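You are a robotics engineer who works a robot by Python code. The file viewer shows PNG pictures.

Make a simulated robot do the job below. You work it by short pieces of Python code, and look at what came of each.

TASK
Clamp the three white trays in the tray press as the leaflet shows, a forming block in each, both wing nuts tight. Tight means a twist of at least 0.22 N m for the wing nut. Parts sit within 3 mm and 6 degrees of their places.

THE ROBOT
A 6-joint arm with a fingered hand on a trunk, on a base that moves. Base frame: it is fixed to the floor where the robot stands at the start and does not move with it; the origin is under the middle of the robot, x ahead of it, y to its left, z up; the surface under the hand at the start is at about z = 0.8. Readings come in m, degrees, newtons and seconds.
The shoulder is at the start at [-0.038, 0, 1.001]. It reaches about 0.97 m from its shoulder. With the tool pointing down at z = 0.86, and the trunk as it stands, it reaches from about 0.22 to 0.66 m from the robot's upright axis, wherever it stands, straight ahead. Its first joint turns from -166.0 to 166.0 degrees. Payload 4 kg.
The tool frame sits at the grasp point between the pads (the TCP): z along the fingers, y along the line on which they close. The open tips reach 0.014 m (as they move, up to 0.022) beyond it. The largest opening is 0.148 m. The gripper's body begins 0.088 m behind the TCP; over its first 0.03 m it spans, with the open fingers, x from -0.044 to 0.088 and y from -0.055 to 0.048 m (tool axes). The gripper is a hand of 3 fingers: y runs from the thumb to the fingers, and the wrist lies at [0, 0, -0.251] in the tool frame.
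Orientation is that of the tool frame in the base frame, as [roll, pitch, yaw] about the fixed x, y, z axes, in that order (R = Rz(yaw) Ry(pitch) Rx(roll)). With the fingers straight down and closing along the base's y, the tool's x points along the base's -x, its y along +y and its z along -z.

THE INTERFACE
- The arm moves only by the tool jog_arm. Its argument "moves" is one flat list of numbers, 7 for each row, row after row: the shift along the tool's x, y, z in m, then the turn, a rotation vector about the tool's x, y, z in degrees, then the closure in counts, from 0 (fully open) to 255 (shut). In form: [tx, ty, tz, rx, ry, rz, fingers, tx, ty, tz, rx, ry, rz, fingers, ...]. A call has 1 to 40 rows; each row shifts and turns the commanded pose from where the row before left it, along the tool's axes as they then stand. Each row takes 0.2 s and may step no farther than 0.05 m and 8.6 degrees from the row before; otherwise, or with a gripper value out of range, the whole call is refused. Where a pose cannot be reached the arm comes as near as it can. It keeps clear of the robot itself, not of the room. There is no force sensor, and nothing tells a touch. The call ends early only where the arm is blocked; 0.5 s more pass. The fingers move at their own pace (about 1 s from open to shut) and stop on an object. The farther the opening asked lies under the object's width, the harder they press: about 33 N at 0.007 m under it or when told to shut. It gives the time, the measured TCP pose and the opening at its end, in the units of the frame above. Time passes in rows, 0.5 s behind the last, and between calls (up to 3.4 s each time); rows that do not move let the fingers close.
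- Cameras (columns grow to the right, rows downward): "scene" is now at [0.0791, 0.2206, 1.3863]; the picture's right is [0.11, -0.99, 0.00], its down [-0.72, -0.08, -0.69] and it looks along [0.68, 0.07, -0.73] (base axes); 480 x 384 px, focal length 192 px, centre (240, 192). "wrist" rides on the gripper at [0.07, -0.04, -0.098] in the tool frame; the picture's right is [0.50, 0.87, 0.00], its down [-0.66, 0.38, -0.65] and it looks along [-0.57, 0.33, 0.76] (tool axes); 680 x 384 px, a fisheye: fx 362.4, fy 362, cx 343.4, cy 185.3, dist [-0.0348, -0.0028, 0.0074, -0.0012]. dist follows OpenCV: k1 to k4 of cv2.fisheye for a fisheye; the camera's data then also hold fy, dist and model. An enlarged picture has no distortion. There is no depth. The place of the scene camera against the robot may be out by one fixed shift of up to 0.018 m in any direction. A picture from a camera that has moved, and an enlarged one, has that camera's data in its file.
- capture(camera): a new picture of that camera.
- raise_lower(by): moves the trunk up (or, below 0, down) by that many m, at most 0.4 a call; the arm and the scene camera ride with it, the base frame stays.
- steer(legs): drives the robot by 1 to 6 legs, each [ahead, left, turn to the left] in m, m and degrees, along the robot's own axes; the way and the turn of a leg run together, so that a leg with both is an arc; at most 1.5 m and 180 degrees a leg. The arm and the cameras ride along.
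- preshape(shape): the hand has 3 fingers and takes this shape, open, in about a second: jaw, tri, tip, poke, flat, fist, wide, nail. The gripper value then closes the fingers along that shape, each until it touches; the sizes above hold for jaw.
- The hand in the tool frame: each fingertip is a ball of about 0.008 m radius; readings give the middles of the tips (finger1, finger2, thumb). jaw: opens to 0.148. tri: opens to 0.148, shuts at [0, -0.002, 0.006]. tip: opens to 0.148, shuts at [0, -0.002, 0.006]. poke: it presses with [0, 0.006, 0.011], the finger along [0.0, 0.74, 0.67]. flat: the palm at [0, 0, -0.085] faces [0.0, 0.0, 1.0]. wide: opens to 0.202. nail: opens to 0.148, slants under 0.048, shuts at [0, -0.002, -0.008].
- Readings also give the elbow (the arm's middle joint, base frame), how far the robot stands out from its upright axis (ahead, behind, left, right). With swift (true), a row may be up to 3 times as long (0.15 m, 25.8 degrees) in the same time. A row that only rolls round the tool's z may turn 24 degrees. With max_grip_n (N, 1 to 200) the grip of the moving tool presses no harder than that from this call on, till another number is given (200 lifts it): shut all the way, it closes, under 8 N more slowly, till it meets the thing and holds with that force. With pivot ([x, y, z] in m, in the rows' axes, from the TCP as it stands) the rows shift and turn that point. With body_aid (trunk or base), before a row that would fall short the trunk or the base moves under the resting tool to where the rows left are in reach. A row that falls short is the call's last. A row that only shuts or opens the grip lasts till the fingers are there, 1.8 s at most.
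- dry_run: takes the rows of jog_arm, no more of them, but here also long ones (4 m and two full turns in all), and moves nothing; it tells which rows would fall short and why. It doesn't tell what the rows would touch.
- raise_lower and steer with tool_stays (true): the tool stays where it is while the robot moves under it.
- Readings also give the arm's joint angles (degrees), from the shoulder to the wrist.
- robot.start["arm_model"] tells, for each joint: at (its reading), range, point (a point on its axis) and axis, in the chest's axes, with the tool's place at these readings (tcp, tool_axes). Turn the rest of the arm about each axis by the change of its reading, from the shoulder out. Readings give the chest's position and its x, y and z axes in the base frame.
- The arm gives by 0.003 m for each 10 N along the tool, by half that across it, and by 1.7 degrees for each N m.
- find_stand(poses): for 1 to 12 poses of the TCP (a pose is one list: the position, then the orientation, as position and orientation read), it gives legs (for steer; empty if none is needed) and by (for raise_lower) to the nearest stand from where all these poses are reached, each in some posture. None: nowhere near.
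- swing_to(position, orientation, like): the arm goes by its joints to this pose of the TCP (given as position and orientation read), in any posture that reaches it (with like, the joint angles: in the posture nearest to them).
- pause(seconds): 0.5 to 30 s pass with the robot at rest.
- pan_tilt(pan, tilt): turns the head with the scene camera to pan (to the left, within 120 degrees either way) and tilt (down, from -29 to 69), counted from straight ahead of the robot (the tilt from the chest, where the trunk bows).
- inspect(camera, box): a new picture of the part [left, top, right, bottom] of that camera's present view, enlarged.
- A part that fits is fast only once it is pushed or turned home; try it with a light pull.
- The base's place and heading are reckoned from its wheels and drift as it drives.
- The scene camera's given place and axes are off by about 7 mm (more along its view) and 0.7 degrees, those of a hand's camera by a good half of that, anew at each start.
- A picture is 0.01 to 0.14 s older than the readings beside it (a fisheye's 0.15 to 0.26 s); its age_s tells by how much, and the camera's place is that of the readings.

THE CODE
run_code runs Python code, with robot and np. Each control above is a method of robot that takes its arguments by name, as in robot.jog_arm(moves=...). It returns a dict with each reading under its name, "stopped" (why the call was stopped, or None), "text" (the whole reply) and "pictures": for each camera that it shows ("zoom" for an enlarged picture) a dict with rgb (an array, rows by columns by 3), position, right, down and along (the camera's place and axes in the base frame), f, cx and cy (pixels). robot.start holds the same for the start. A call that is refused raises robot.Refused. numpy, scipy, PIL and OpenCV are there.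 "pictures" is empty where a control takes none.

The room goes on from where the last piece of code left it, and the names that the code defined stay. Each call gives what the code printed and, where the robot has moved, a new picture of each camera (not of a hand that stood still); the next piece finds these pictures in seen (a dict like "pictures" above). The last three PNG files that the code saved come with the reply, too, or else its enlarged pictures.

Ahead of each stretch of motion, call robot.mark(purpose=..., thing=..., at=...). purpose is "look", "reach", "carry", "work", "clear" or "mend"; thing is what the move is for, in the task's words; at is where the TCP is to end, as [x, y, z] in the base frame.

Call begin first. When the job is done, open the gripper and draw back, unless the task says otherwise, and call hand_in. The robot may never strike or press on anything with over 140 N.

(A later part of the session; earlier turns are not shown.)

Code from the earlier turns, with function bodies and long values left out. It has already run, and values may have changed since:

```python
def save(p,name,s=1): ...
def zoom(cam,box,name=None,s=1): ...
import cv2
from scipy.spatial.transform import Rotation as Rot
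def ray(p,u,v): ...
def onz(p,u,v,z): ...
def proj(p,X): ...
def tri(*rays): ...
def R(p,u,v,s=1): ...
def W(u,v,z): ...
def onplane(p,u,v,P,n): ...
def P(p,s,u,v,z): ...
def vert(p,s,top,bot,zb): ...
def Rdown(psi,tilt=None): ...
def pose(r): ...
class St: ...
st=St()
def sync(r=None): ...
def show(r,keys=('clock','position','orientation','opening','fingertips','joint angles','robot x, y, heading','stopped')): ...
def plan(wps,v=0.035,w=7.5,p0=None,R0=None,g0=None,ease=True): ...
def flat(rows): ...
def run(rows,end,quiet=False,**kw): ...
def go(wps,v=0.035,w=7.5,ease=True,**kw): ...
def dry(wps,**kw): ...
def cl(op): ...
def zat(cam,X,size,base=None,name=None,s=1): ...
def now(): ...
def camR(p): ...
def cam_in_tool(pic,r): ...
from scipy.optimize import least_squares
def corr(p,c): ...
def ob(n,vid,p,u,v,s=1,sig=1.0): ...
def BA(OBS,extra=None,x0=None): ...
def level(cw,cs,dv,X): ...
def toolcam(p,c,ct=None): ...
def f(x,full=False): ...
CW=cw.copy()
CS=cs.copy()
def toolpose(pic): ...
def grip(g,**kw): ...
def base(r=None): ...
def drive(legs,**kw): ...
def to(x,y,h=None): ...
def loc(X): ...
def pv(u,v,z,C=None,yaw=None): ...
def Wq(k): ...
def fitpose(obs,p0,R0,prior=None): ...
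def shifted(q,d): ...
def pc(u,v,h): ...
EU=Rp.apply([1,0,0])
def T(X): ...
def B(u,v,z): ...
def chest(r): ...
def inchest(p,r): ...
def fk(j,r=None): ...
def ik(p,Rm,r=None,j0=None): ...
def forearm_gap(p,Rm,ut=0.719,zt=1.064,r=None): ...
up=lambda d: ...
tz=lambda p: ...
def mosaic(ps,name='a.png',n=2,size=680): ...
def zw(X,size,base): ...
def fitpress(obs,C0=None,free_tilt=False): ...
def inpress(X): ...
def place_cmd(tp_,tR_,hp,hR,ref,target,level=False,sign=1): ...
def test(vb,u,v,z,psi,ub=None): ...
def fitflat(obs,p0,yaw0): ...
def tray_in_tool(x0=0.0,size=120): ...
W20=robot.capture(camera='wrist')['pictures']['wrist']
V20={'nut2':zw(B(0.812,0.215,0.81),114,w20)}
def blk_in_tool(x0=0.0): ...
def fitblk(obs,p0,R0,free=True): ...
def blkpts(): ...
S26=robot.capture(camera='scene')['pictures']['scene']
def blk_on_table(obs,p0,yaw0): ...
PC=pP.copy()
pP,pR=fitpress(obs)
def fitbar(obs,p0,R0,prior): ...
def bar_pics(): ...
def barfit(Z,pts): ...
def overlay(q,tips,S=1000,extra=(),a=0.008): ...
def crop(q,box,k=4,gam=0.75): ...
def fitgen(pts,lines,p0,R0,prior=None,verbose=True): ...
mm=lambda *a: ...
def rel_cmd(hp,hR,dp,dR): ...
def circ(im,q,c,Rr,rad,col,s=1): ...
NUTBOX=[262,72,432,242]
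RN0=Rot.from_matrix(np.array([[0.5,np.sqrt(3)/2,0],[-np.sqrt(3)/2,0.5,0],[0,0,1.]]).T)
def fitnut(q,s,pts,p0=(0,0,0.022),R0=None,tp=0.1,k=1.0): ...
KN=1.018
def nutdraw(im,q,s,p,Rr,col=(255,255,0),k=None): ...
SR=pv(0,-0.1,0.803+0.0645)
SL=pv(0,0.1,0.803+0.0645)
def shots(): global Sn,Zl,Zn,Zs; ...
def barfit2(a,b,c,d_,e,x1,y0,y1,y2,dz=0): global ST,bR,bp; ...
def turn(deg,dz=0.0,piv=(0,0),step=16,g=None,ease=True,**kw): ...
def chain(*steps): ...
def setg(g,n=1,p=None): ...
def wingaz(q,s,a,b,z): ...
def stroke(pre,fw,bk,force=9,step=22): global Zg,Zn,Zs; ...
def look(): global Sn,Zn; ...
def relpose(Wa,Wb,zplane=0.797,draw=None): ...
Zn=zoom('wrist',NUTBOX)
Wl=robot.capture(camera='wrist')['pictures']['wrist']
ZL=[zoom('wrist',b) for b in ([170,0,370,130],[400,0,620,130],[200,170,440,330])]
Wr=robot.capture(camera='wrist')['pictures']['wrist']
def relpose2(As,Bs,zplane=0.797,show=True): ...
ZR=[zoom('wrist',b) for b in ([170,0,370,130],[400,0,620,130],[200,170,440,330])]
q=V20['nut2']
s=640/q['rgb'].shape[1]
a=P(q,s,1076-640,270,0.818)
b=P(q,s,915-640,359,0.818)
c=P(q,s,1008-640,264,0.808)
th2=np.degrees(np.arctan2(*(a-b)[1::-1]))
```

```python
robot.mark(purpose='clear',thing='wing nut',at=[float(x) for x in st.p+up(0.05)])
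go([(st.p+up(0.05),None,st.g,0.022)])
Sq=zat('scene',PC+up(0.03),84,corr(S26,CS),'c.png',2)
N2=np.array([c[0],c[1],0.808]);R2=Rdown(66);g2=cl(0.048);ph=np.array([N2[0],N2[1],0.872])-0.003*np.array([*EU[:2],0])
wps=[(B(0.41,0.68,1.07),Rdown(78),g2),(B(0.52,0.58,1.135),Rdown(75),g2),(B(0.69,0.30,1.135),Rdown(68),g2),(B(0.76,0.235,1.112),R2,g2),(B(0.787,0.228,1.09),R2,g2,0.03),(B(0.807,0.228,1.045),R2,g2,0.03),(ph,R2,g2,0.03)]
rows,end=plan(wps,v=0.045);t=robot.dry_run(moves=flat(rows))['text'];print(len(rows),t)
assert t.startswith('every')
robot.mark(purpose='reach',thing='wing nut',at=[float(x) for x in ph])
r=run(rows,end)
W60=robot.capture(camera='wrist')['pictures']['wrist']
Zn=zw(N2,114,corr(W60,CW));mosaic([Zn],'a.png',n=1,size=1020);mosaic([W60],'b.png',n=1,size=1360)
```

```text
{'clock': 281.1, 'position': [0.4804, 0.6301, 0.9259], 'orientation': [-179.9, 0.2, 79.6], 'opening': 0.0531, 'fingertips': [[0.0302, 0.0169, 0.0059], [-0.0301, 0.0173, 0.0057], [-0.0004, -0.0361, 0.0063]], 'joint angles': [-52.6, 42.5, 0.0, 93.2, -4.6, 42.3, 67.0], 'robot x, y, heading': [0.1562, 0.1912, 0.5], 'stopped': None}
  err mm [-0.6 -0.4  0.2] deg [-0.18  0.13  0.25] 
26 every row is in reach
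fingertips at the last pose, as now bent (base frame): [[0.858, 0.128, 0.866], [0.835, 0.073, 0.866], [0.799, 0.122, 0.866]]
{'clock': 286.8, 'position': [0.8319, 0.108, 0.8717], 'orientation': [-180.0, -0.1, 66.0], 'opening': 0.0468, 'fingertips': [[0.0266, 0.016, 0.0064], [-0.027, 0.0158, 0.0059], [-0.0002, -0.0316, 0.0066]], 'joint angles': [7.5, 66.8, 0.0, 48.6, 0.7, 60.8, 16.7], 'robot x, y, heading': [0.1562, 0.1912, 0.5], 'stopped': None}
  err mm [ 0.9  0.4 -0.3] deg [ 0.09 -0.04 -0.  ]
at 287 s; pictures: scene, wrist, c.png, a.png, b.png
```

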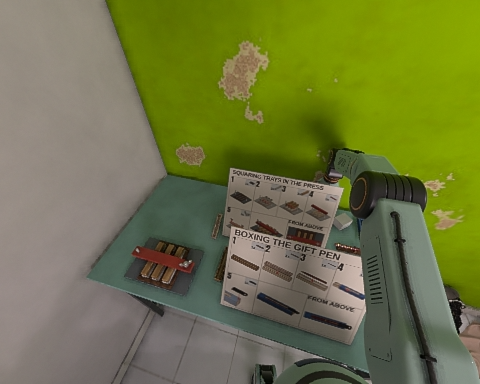

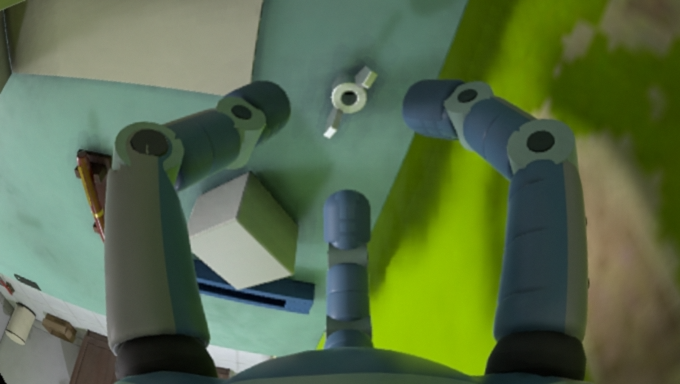

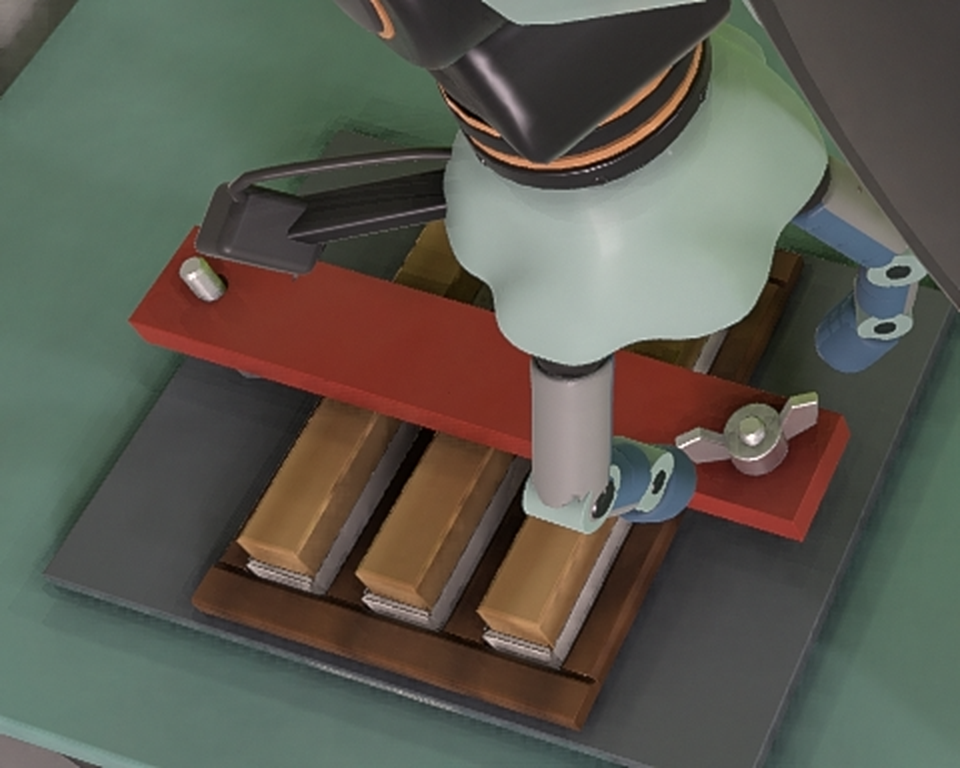

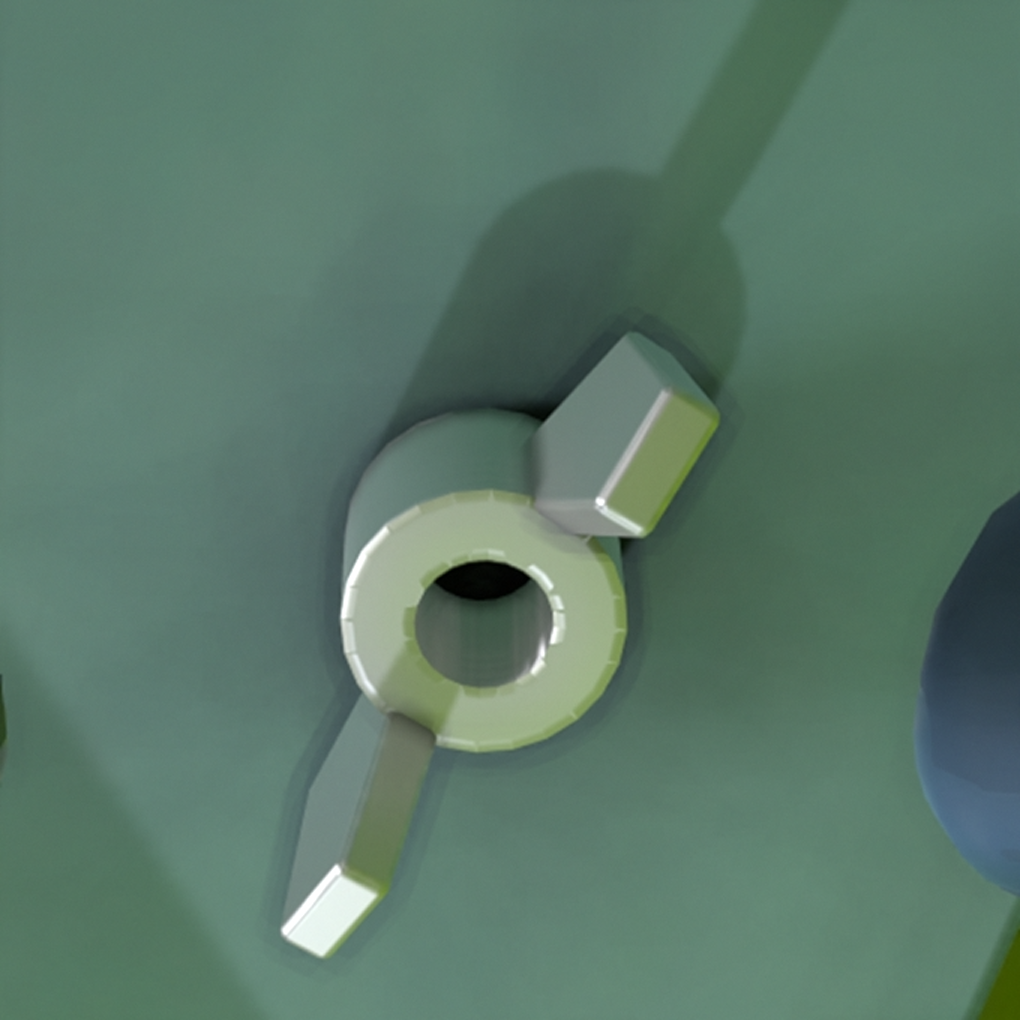

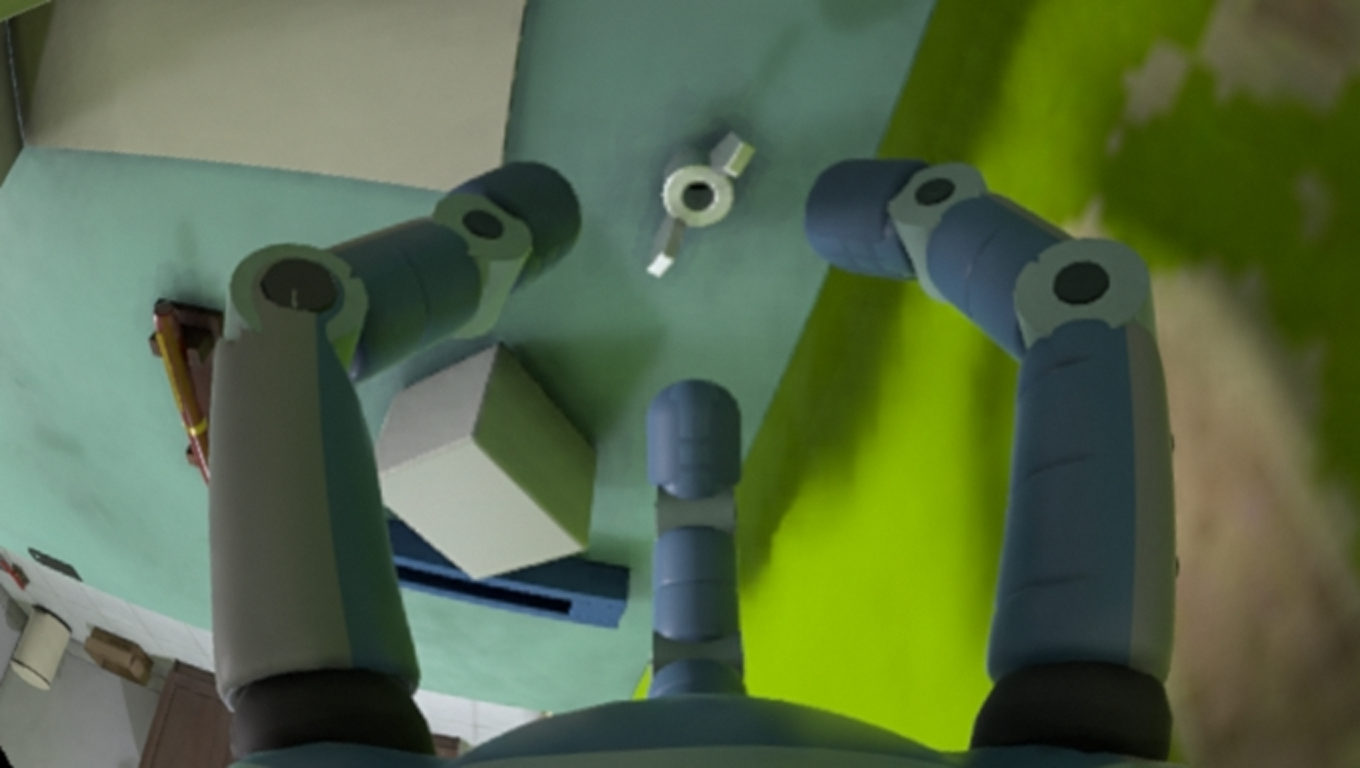

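```python
zn=tz(Zn)
npos,nR=fitnut(zn,1.5,dict(c=(484,623),otR=(670,388),otRf=(720,417),itR=(597,505),itRf=(645,538),itL=(340,866),itLf=(389,890),otL=(281,933),otLf=(326,959),olR=(631,331)),p0=(0,0,0.075),R0=Rot.from_euler('z',-60,degrees=True)*RN0,tp=0.005,k=KN)
w=tz(W60)
print('box',[ (P(w,2,u,v,npos[2])*1e3).round(0) for u,v in [(501,343),(597,450)]])
print('table back edge',[ (P(w,2,u,v,npos[2])*1e3).round(0) for u,v in [(935,0),(745,452)]],'leaflet foot',[ (P(w,2,u,v,npos[2])*1e3).round(0) for u,v in [(524,0),(503,160)]])
tp_,tR_=pose(st.last);print(T(tp_+tR_.apply(npos)))
print(forearm_gap(st.p+st.R.apply(npos-[0,0,0.021]),st.R))
Sn=zat('scene',B(0.74,0.228,1.08),80,corr(S26,CS),'c.png',2)
```

```text
res [ 0.1 -0.1  0.5 -1.   0.4  0.2 -0.4  0.6  0.2 -0.6  0.4 -0.9 -0.5 -0.3 -0.2  0.9  0.2  0.1 -0.9  1.  -0.1  0.1  0.1 -0.1  0.7  0. ]
nut base [-6.62  6.04 79.57] tilt/yaw [ -0.13   0.18 -57.35]
box [array([-88., -20.,  80.]), array([-118.,   28.,   80.])]
table back edge [array([70., 31., 80.]), array([-92.,  76.,  80.])] leaflet foot [array([ 17., -57.,  80.]), array([-27., -44.,  80.])]
[0.8113 0.2205 0.7921]
(array([ 8.1, 74.1,  0. , 43.3,  0.6, 58.8, 16.1]), np.float64(0.0), 0.0475, array([0.81 , 0.22 , 1.064]))
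at 287 s; pictures: c.png
```

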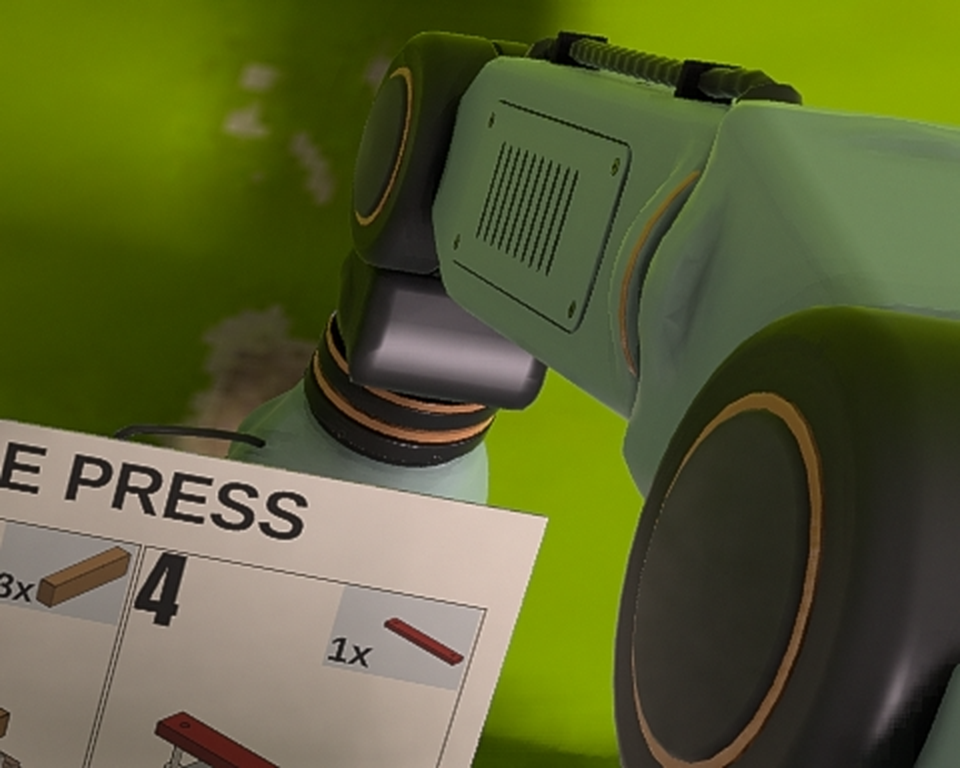

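```python
print(T(P(corr(Sn,CS),2,547,517,1.064)))
d=st.R.apply([npos[0]+0.0006,npos[1]-0.0004,0]);Rn=st.R*Rot.from_euler('z',2.6,degrees=True)
pn=st.p+d-up(0.053)
robot.mark(purpose='reach',thing='wing nut',at=[float(x) for x in pn])
r=go([(st.p+d-up(0.022),Rn,cl(0.048),0.012),(pn+up(0.006),Rn,cl(0.046),0.01),(pn,Rn,cl(0.046),0.004)])
Zn=zoom('wrist',NUTBOX);mosaic([Zn],'a.png',n=1,size=1020)
Sn=zat('scene',B(0.74,0.228,1.08),80,corr(S26,CS),'c.png',2)
```

```text
[0.7092 0.2062 1.064 ]
{'clock': 288.6, 'position': [0.8333, 0.1001, 0.8187], 'orientation': [180.0, -0.1, 63.7], 'opening': 0.0449, 'fingertips': [[0.0252, 0.0146, 0.0059], [-0.027, 0.0158, 0.0059], [-0.0009, -0.0314, 0.0059]], 'joint angles': [8.1, 73.3, 0.0, 44.1, 0.7, 58.9, 18.4], 'robot x, y, heading': [0.1562, 0.1912, 0.5], 'stopped': None}
  err mm [-0.4  0.3 -0.3] deg [ 0.09 -0.04  0.3 ]
at 289 s; pictures: scene, wrist, a.png, c.png
```

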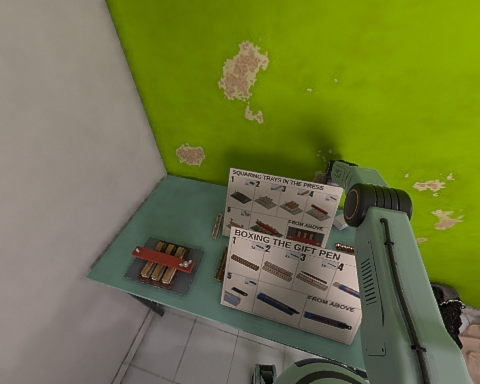

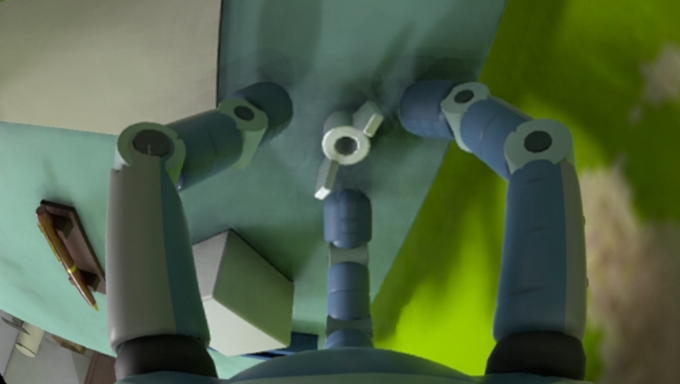

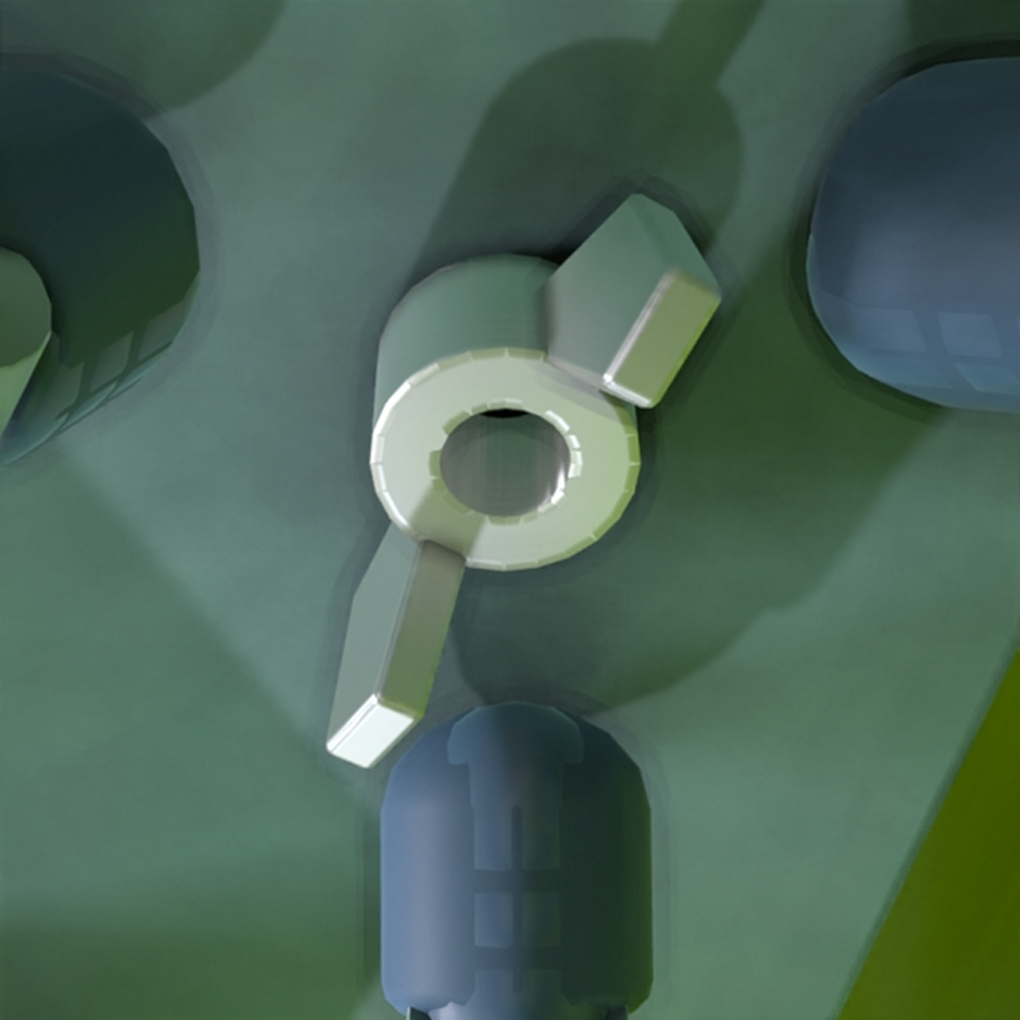

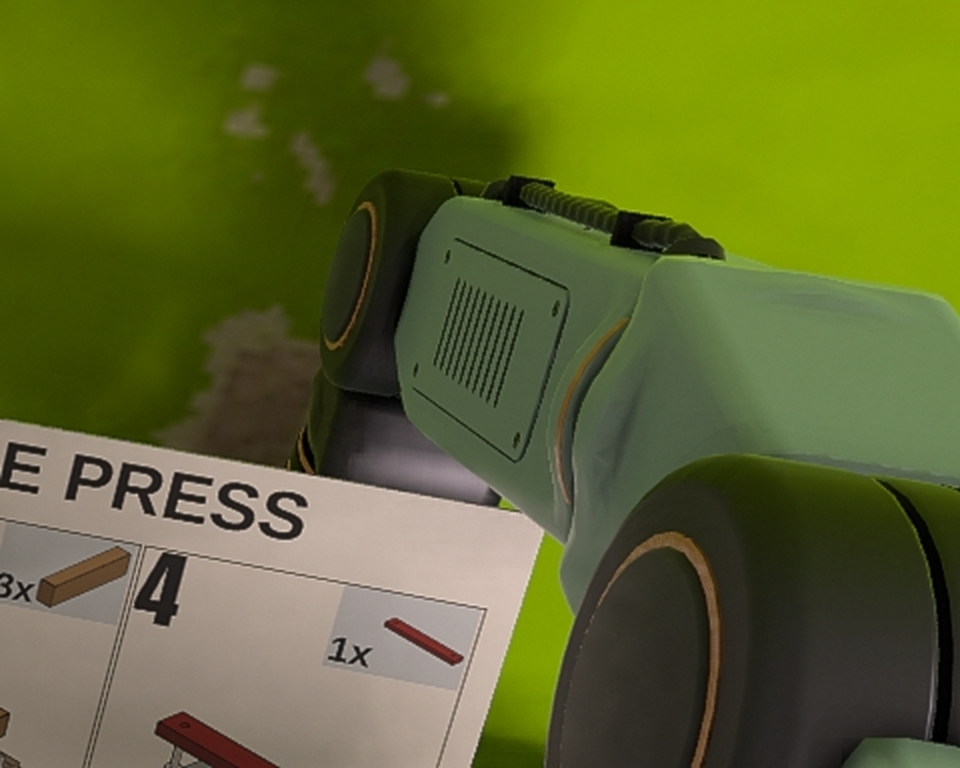

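```python
zn=tz(Zn)
npos,nR=fitnut(zn,1.5,dict(c=(505,461),otR=(673,268),otRf=(722,296),itR=(603,381),itRf=(651,409),itL=(374,695),itLf=(419,717),otL=(326,749),otLf=(370,769),olR=(637,193)),p0=(0,0,0.025),R0=Rot.from_euler('z',-60,degrees=True)*RN0,tp=0.005,k=KN)
dz=float(np.clip(npos[2]-0.021,0,0.0045))
pn=st.p+st.R.apply([np.clip(npos[0],-0.001,0.001),np.clip(npos[1],-0.001,0.001)*0.5,dz]);print(dz,forearm_gap(pn,st.R))
robot.mark(purpose='reach',thing='wing nut',at=[float(x) for x in pn])
r=go([(pn,None,st.g,0.003)],ease=False)
Za=zoom('wrist',NUTBOX)
rows,end=chain(setg(255,1));r=run(rows,end,max_grip_n=5)
r=robot.pause(seconds=0.9);st.last=r;show(r)
Zn=zoom('wrist',NUTBOX);mosaic([Za,Zn],'a.png',size=850)
Sn=zat('scene',B(0.74,0.228,1.08),80,corr(S26,CS),'c.png',2)
```

```text
res [ 0.   0.   0.1 -0.   0.6 -0.5  0.1  0.6  0.8 -0.7  0.5  0.2  0.8 -0.8 -0.8  0.6 -0.6 -0.1 -1.7  0.8 -0.   0.  -0.  -0.7  0.9  0. ]
nut base [-1.1   0.36 24.71] tilt/yaw [ -0.33   0.12 -59.57]
0.0037124633630716657 (array([ 8.2, 73.7,  0. , 43.7,  0.6, 58.7, 18.7]), np.float64(0.0), 0.0489, array([0.81 , 0.219, 1.066]))
{'clock': 289.2, 'position': [0.8334, 0.099, 0.8158], 'orientation': [180.0, -0.1, 63.7], 'opening': 0.0449, 'fingertips': [[0.0252, 0.0146, 0.0059], [-0.027, 0.0158, 0.0059], [-0.0009, -0.0314, 0.0059]], 'joint angles': [8.2, 73.7, 0.0, 43.6, 0.7, 58.8, 18.3], 'robot x, y, heading': [0.1562, 0.1912, 0.5], 'stopped': None}
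  err mm [-0.1  0.2  0.5] deg [ 0.09 -0.04  0.3 ] 
{'clock': 289.9, 'position': [0.8331, 0.0995, 0.8159], 'orientation': [180.0, -0.1, 63.7], 'opening': 0.0279, 'fingertips': [[0.0191, 0.0119, 0.0057], [-0.0201, 0.0107, 0.0064], [0.0003, -0.0204, 0.0053]], 'joint angles': [8.2, 73.7, 0.0, 43.6, 0.8, 58.9, 18.3], 'robot x, y, heading': [0.1562, 0.1913, 0.6], 'stopped': None}
  err mm [-0.4  0.7  0.6] deg [ 0.09 -0.04  0.3 ] 
{'clock': 290.8, 'position': [0.8334, 0.0981, 0.8164], 'orientation': [179.9, -0.1, 63.7], 'opening': 0.0142, 'fingertips': [[0.0116, 0.0068, 0.0064], [-0.0148, 0.009, 0.0057], [-0.0006, -0.0169, 0.0074]], 'joint angles': [8.2, 73.7, 0.0, 43.7, 0.8, 58.8, 18.3], 'robot x, y, heading': [0.1562, 0.1913, 0.6], 'stopped': None}
at 291 s; pictures: scene, wrist, a.png, c.png
```

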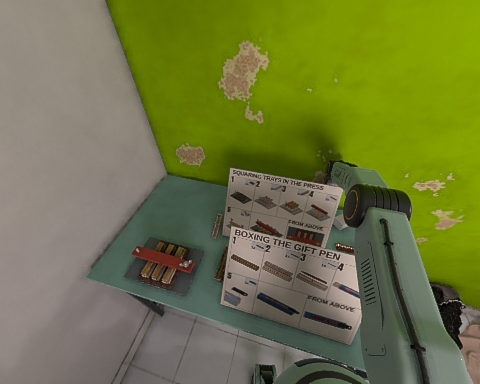

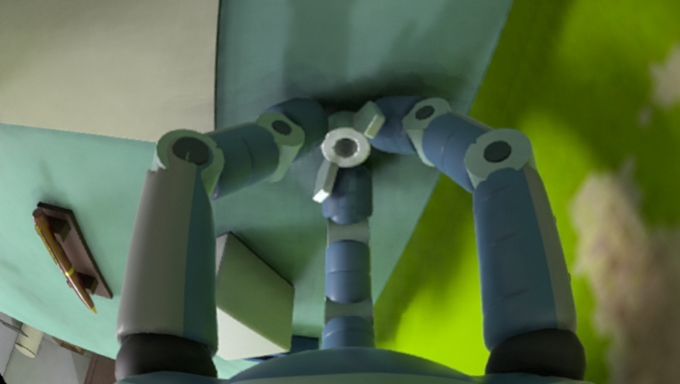

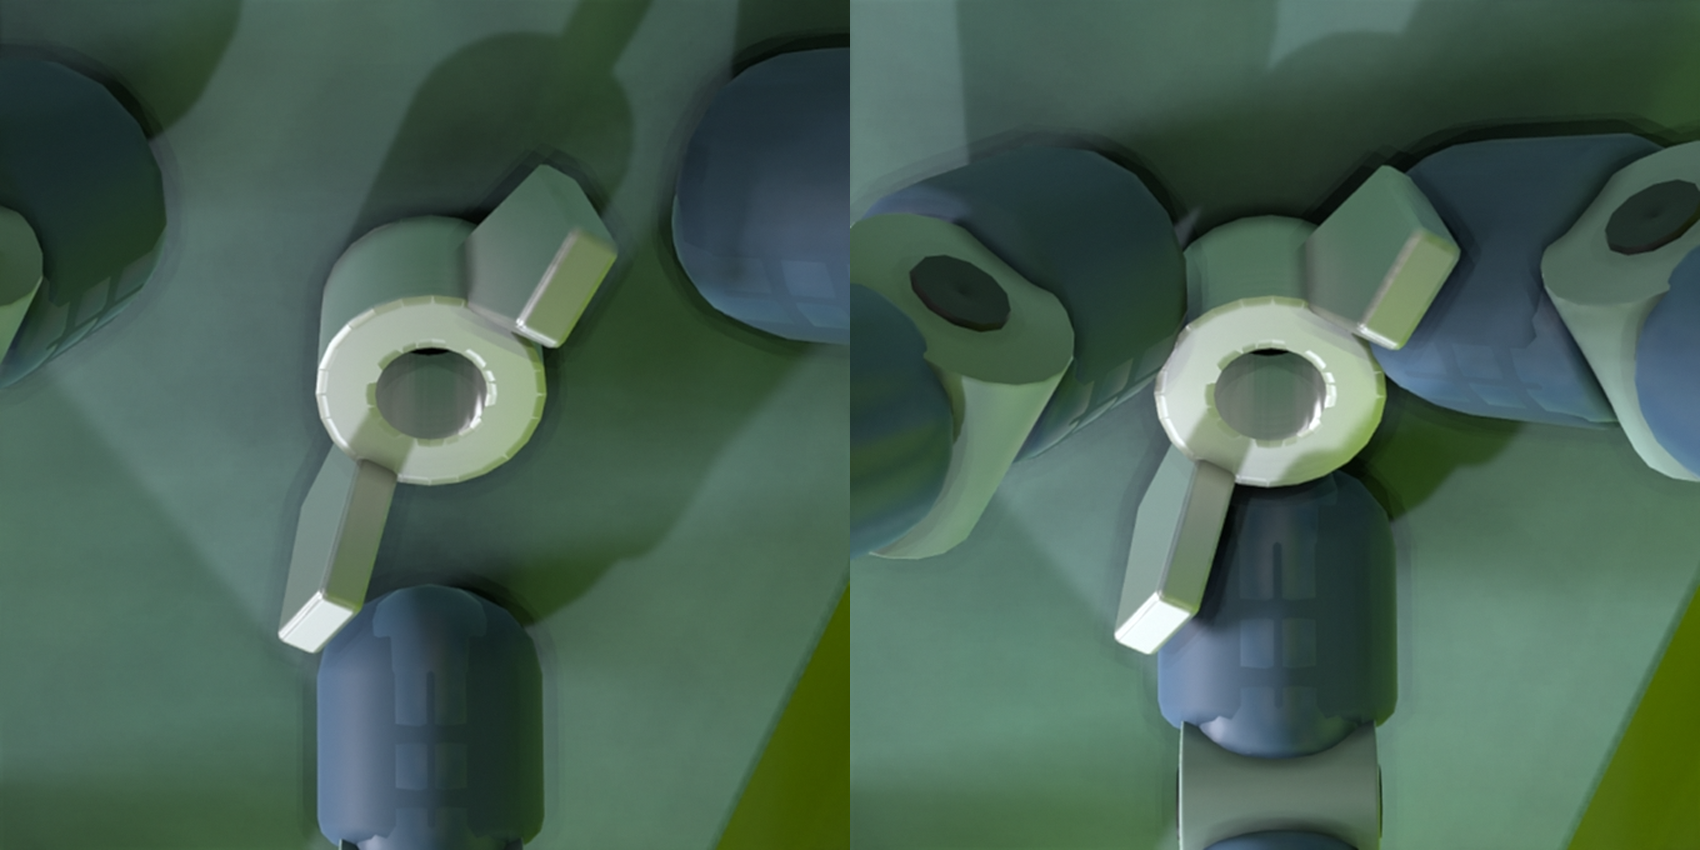

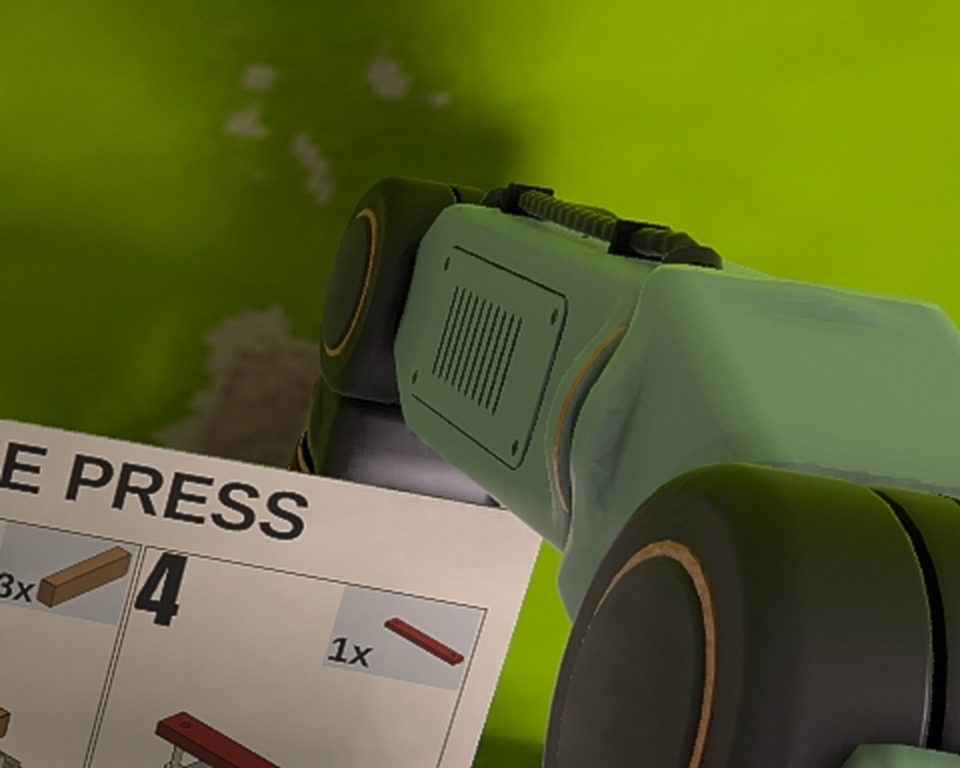

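```python
robot.mark(purpose='carry',thing='wing nut',at=[float(x) for x in st.p+up(0.04)])
rows,end=plan([(st.p+up(0.008),None,255,0.004),(st.p+up(0.04),None,255,0.012)])
r=run([[0,0,0,0,0,0,255]]*1+rows,end)
Zn=zoom('wrist',NUTBOX);mosaic([Zn],'a.png',n=1,size=1020)
```

```text
{'clock': 292.6, 'position': [0.833, 0.0985, 0.8561], 'orientation': [179.9, -0.1, 63.7], 'opening': 0.0138, 'fingertips': [[0.0103, 0.0066, 0.005], [-0.0142, 0.0074, 0.0057], [-0.0006, -0.0158, 0.0057]], 'joint angles': [8.3, 68.9, 0.0, 46.9, 0.8, 60.3, 18.2], 'robot x, y, heading': [0.1562, 0.1912, 0.5], 'stopped': None}
  err mm [-0.5 -0.3  0.8] deg [ 0.04 -0.13  0.3 ]
at 293 s; pictures: scene, wrist, a.png
```

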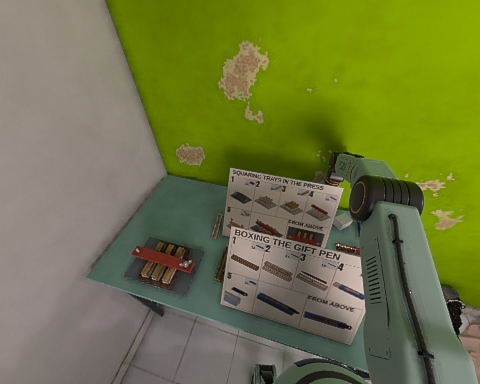

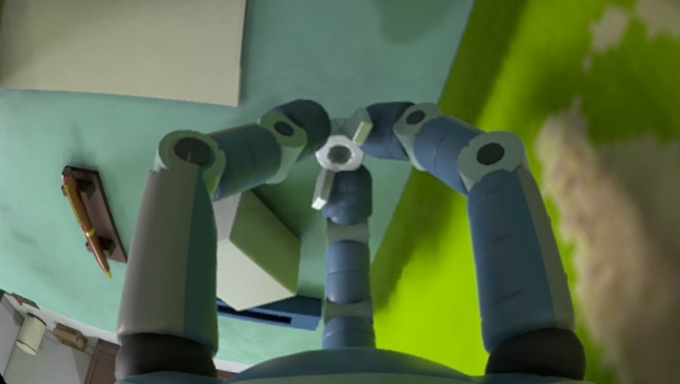

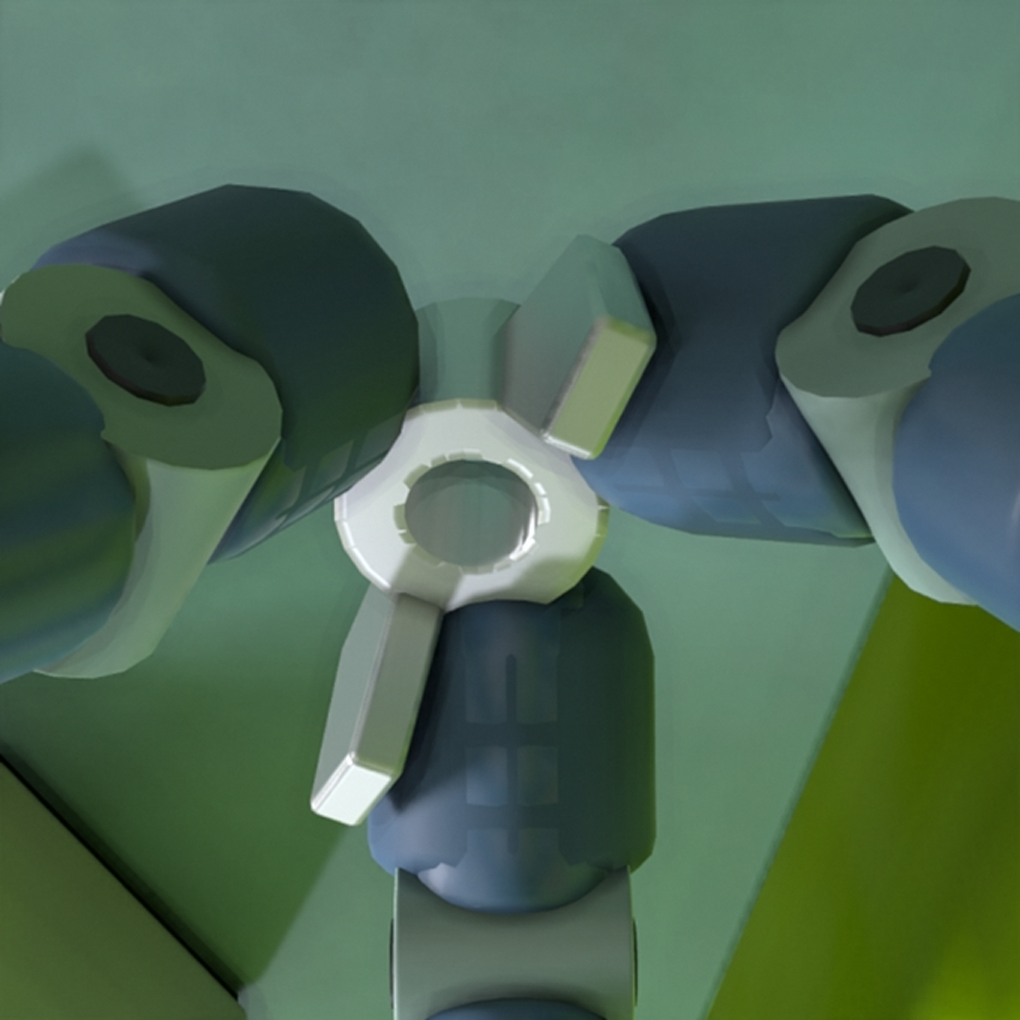

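```python
R60=Rot.from_euler('z',-60,degrees=True)*RN0
npos,nR=fitnut(tz(Zn),1.5,dict(c=(471,513),otR=(602,317),otRf=(656,339),itR=(545,439),itRf=(597,461),itL=(353,752),itLf=(399,772),otL=(309,809),otLf=(357,827),olR=(582,235)),p0=(0,0,0.021),R0=R60,tp=0.1,k=KN)
u0,v0,_=T(st.p)
wps=[(B(u0-0.002,v0,1.045),Rdown(66),255,0.035),(B(0.787,v0+0.005,1.092),Rdown(72),255,0.035),(B(0.72,0.26,1.13),Rdown(92),255),(B(0.52,0.42,1.14),Rdown(165),255)]
rows,end=plan(wps,v=0.042,w=8.4);t=robot.dry_run(moves=flat(rows))['text'];print(len(rows),t);assert t.startswith('every')
robot.mark(purpose='carry',thing='wing nut',at=[float(x) for x in SL+up(0.037)])
r=run(rows,end)
b0,_=base();ub,vb,_=T(b0);tgt=B(ub,vb+0.202,0);print(ub,vb,tgt)
r=drive([to(tgt[0],tgt[1])]);sync()
print(T(base()[0]),T(st.p))
Zn=zoom('wrist',NUTBOX);mosaic([Zn],'a.png',n=1,size=680)
```

```text
res [ 0.8 -0.9  0.6  0.2  1.1  1.1 -1.3 -1.1 -0.4 -0.9 -0.9  1.4  0.2  0.2  0.6  0.  -0.  -0.7 -0.8  0.6 -0.1 -0.  -0.  -0.3  0.3 -0. ]
nut base [-2.73 -0.71 20.49] tilt/yaw [ -2.45   0.81 -64.49]
19 every row is in reach
fingertips at the last pose, as now bent (base frame): [[0.567, 0.349, 1.134], [0.59, 0.343, 1.133], [0.571, 0.324, 1.133]]
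{'clock': 296.9, 'position': [0.5762, 0.3394, 1.1401], 'orientation': [-179.9, 0.0, 165.4], 'opening': 0.0145, 'fingertips': [[0.0111, 0.0074, 0.005], [-0.0128, 0.0078, 0.0054], [-0.0006, -0.0158, 0.0057]], 'joint angles': [-19.6, 10.6, 0.0, 104.3, -1.6, 61.5, -54.5], 'robot x, y, heading': [0.1562, 0.1912, 0.5], 'stopped': None}
  err mm [ 0.4 -0.1  0.1] deg [-0.1   0.03  0.4 ] 
0.12659326334768567 0.21196703912397205 [0.1857 0.391  0.    ]
{'clock': 299.5, 'position': [0.6022, 0.5388, 1.1404], 'orientation': [-179.9, -0.1, 165.6], 'opening': 0.0145, 'fingertips': [[0.0111, 0.0074, 0.005], [-0.0128, 0.0078, 0.0054], [-0.0006, -0.0158, 0.0057]], 'joint angles': [-19.5, 10.6, 0.0, 104.3, -1.5, 61.5, -54.5], 'robot x, y, heading': [0.1862, 0.3888, 0.8], 'stopped': None}
  err mm [-2.8 -0.5  0.4] deg [-0.07  0.12  0.3 ]
[0.1274 0.4118 0.    ] [0.517  0.621  1.1404]
at 300 s; pictures: scene, wrist, a.png
```

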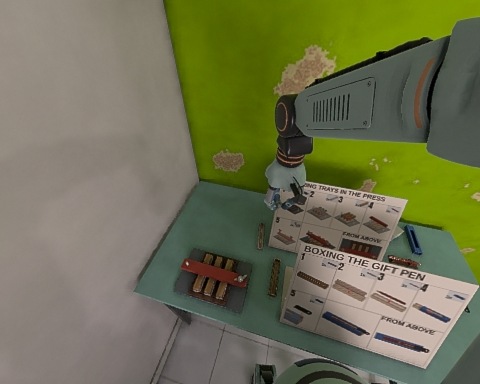

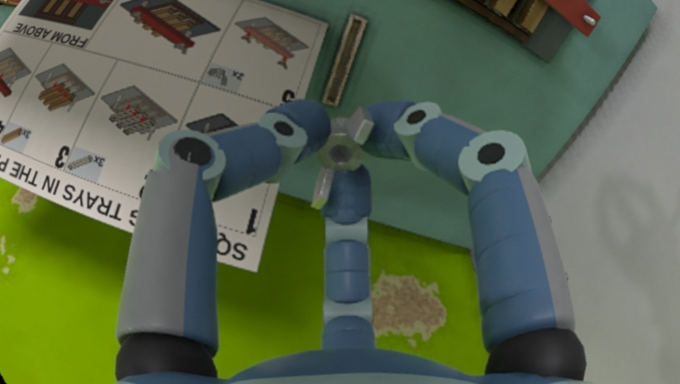

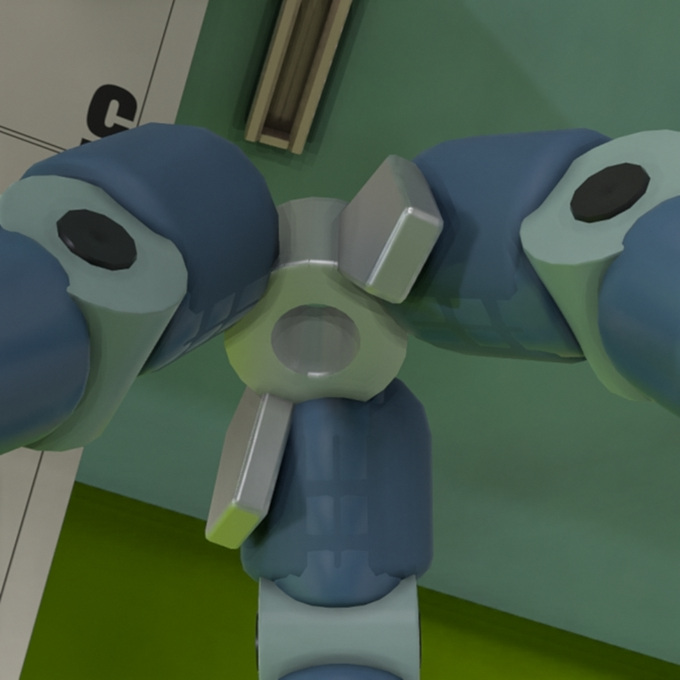

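```python
S60=robot.capture(camera='scene')['pictures']['scene']
Sq=zat('scene',PC+up(0.03),84,corr(S60,CS),'a.png',3)
q=corr(Sq,CS);print(proj(q,SL)*3,proj(q,SR)*3)
```

```text
[[260.7821 390.0895]] [[1186.166   655.8646]]
at 300 s; pictures: a.png
```

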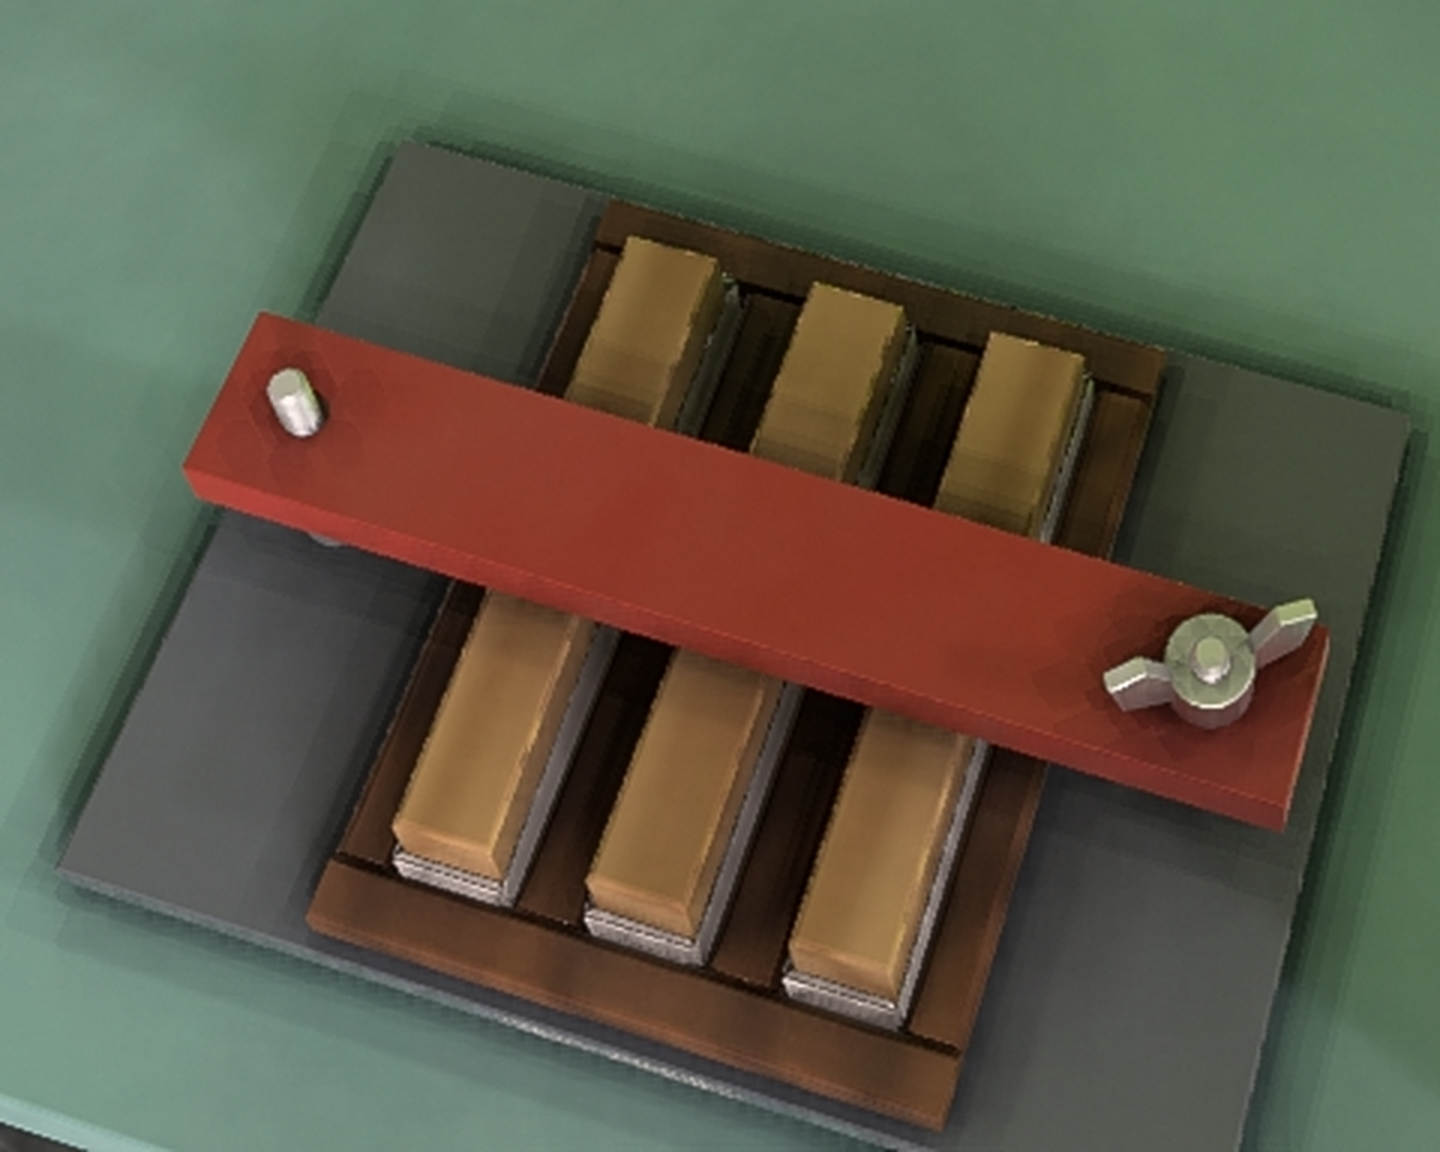

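```python
SL2=P(q,3,287,382,0.866);SR2=P(q,3,1211,654,0.866);print(SL2-SL,SR2-SR,np.linalg.norm(SL2-SR2))
PC2=(SL2+SR2)/2;PC2[2]=0.802;yw=np.degrees(np.arctan2(*(SL2-SR2)[1::-1]))-90;print(PC2,yw)
pP=PC2.copy();pR=Rot.from_euler('z',yw,degrees=True);PC=PC2.copy();PYAW=yw
Rs=Rdown(309)
ph=SL2+up(0.017+0.021)-Rs.apply([npos[0],npos[1],0])
wps=[(B(0.45,0.78,1.11),Rdown(225),255),(B(0.395,0.885,1.02),Rdown(282),255),(ph+up(0.05),Rdown(305),255),(ph,Rs,255,0.022)]
rows,end=plan(wps,v=0.042,w=8.4);t=robot.dry_run(moves=flat(rows))['text'];print(len(rows),t);assert t.startswith('every')
robot.mark(purpose='carry',thing='wing nut',at=[float(x) for x in ph])
r=run(rows,end)
W61=robot.capture(camera='wrist')['pictures']['wrist'];wt=tz(W61)
Zn=zoom('wrist',NUTBOX);Zs=zoom('wrist',[280,40,394,154]);Zl=zoom('wrist',[566,10,680,124])
mosaic([Zl,Zs],'a.png',size=850);mosaic([Zn],'b.png',n=1,size=1020)
Sn=zat('scene',SL2+up(0.01),60,corr(S60,CS),'c.png',2)
```

```text
[ 0.003  -0.0044 -0.0015] [ 0.0015 -0.0048 -0.0015] 0.20060437679140627
[0.4947 0.7247 0.802 ] -8.436419715918305
20 every row is in reach
fingertips at the last pose, as now bent (base frame): [[0.512, 0.808, 0.898], [0.497, 0.827, 0.897], [0.523, 0.831, 0.897]]
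{'clock': 303.9, 'position': [0.5111, 0.8209, 0.9028], 'orientation': [-179.9, 0.0, -51.0], 'opening': 0.0138, 'fingertips': [[0.0111, 0.0076, 0.0057], [-0.0128, 0.0078, 0.0054], [-0.0006, -0.0158, 0.0057]], 'joint angles': [-51.7, 44.3, 0.0, 94.2, -4.9, 39.0, -162.8], 'robot x, y, heading': [0.1862, 0.389, 0.8], 'stopped': None}
  err mm [ 0.5 -0.4 -1.2] deg [ 0.06 -0.08 -0.  ]
at 304 s; pictures: scene, wrist, a.png, b.png, c.png
```

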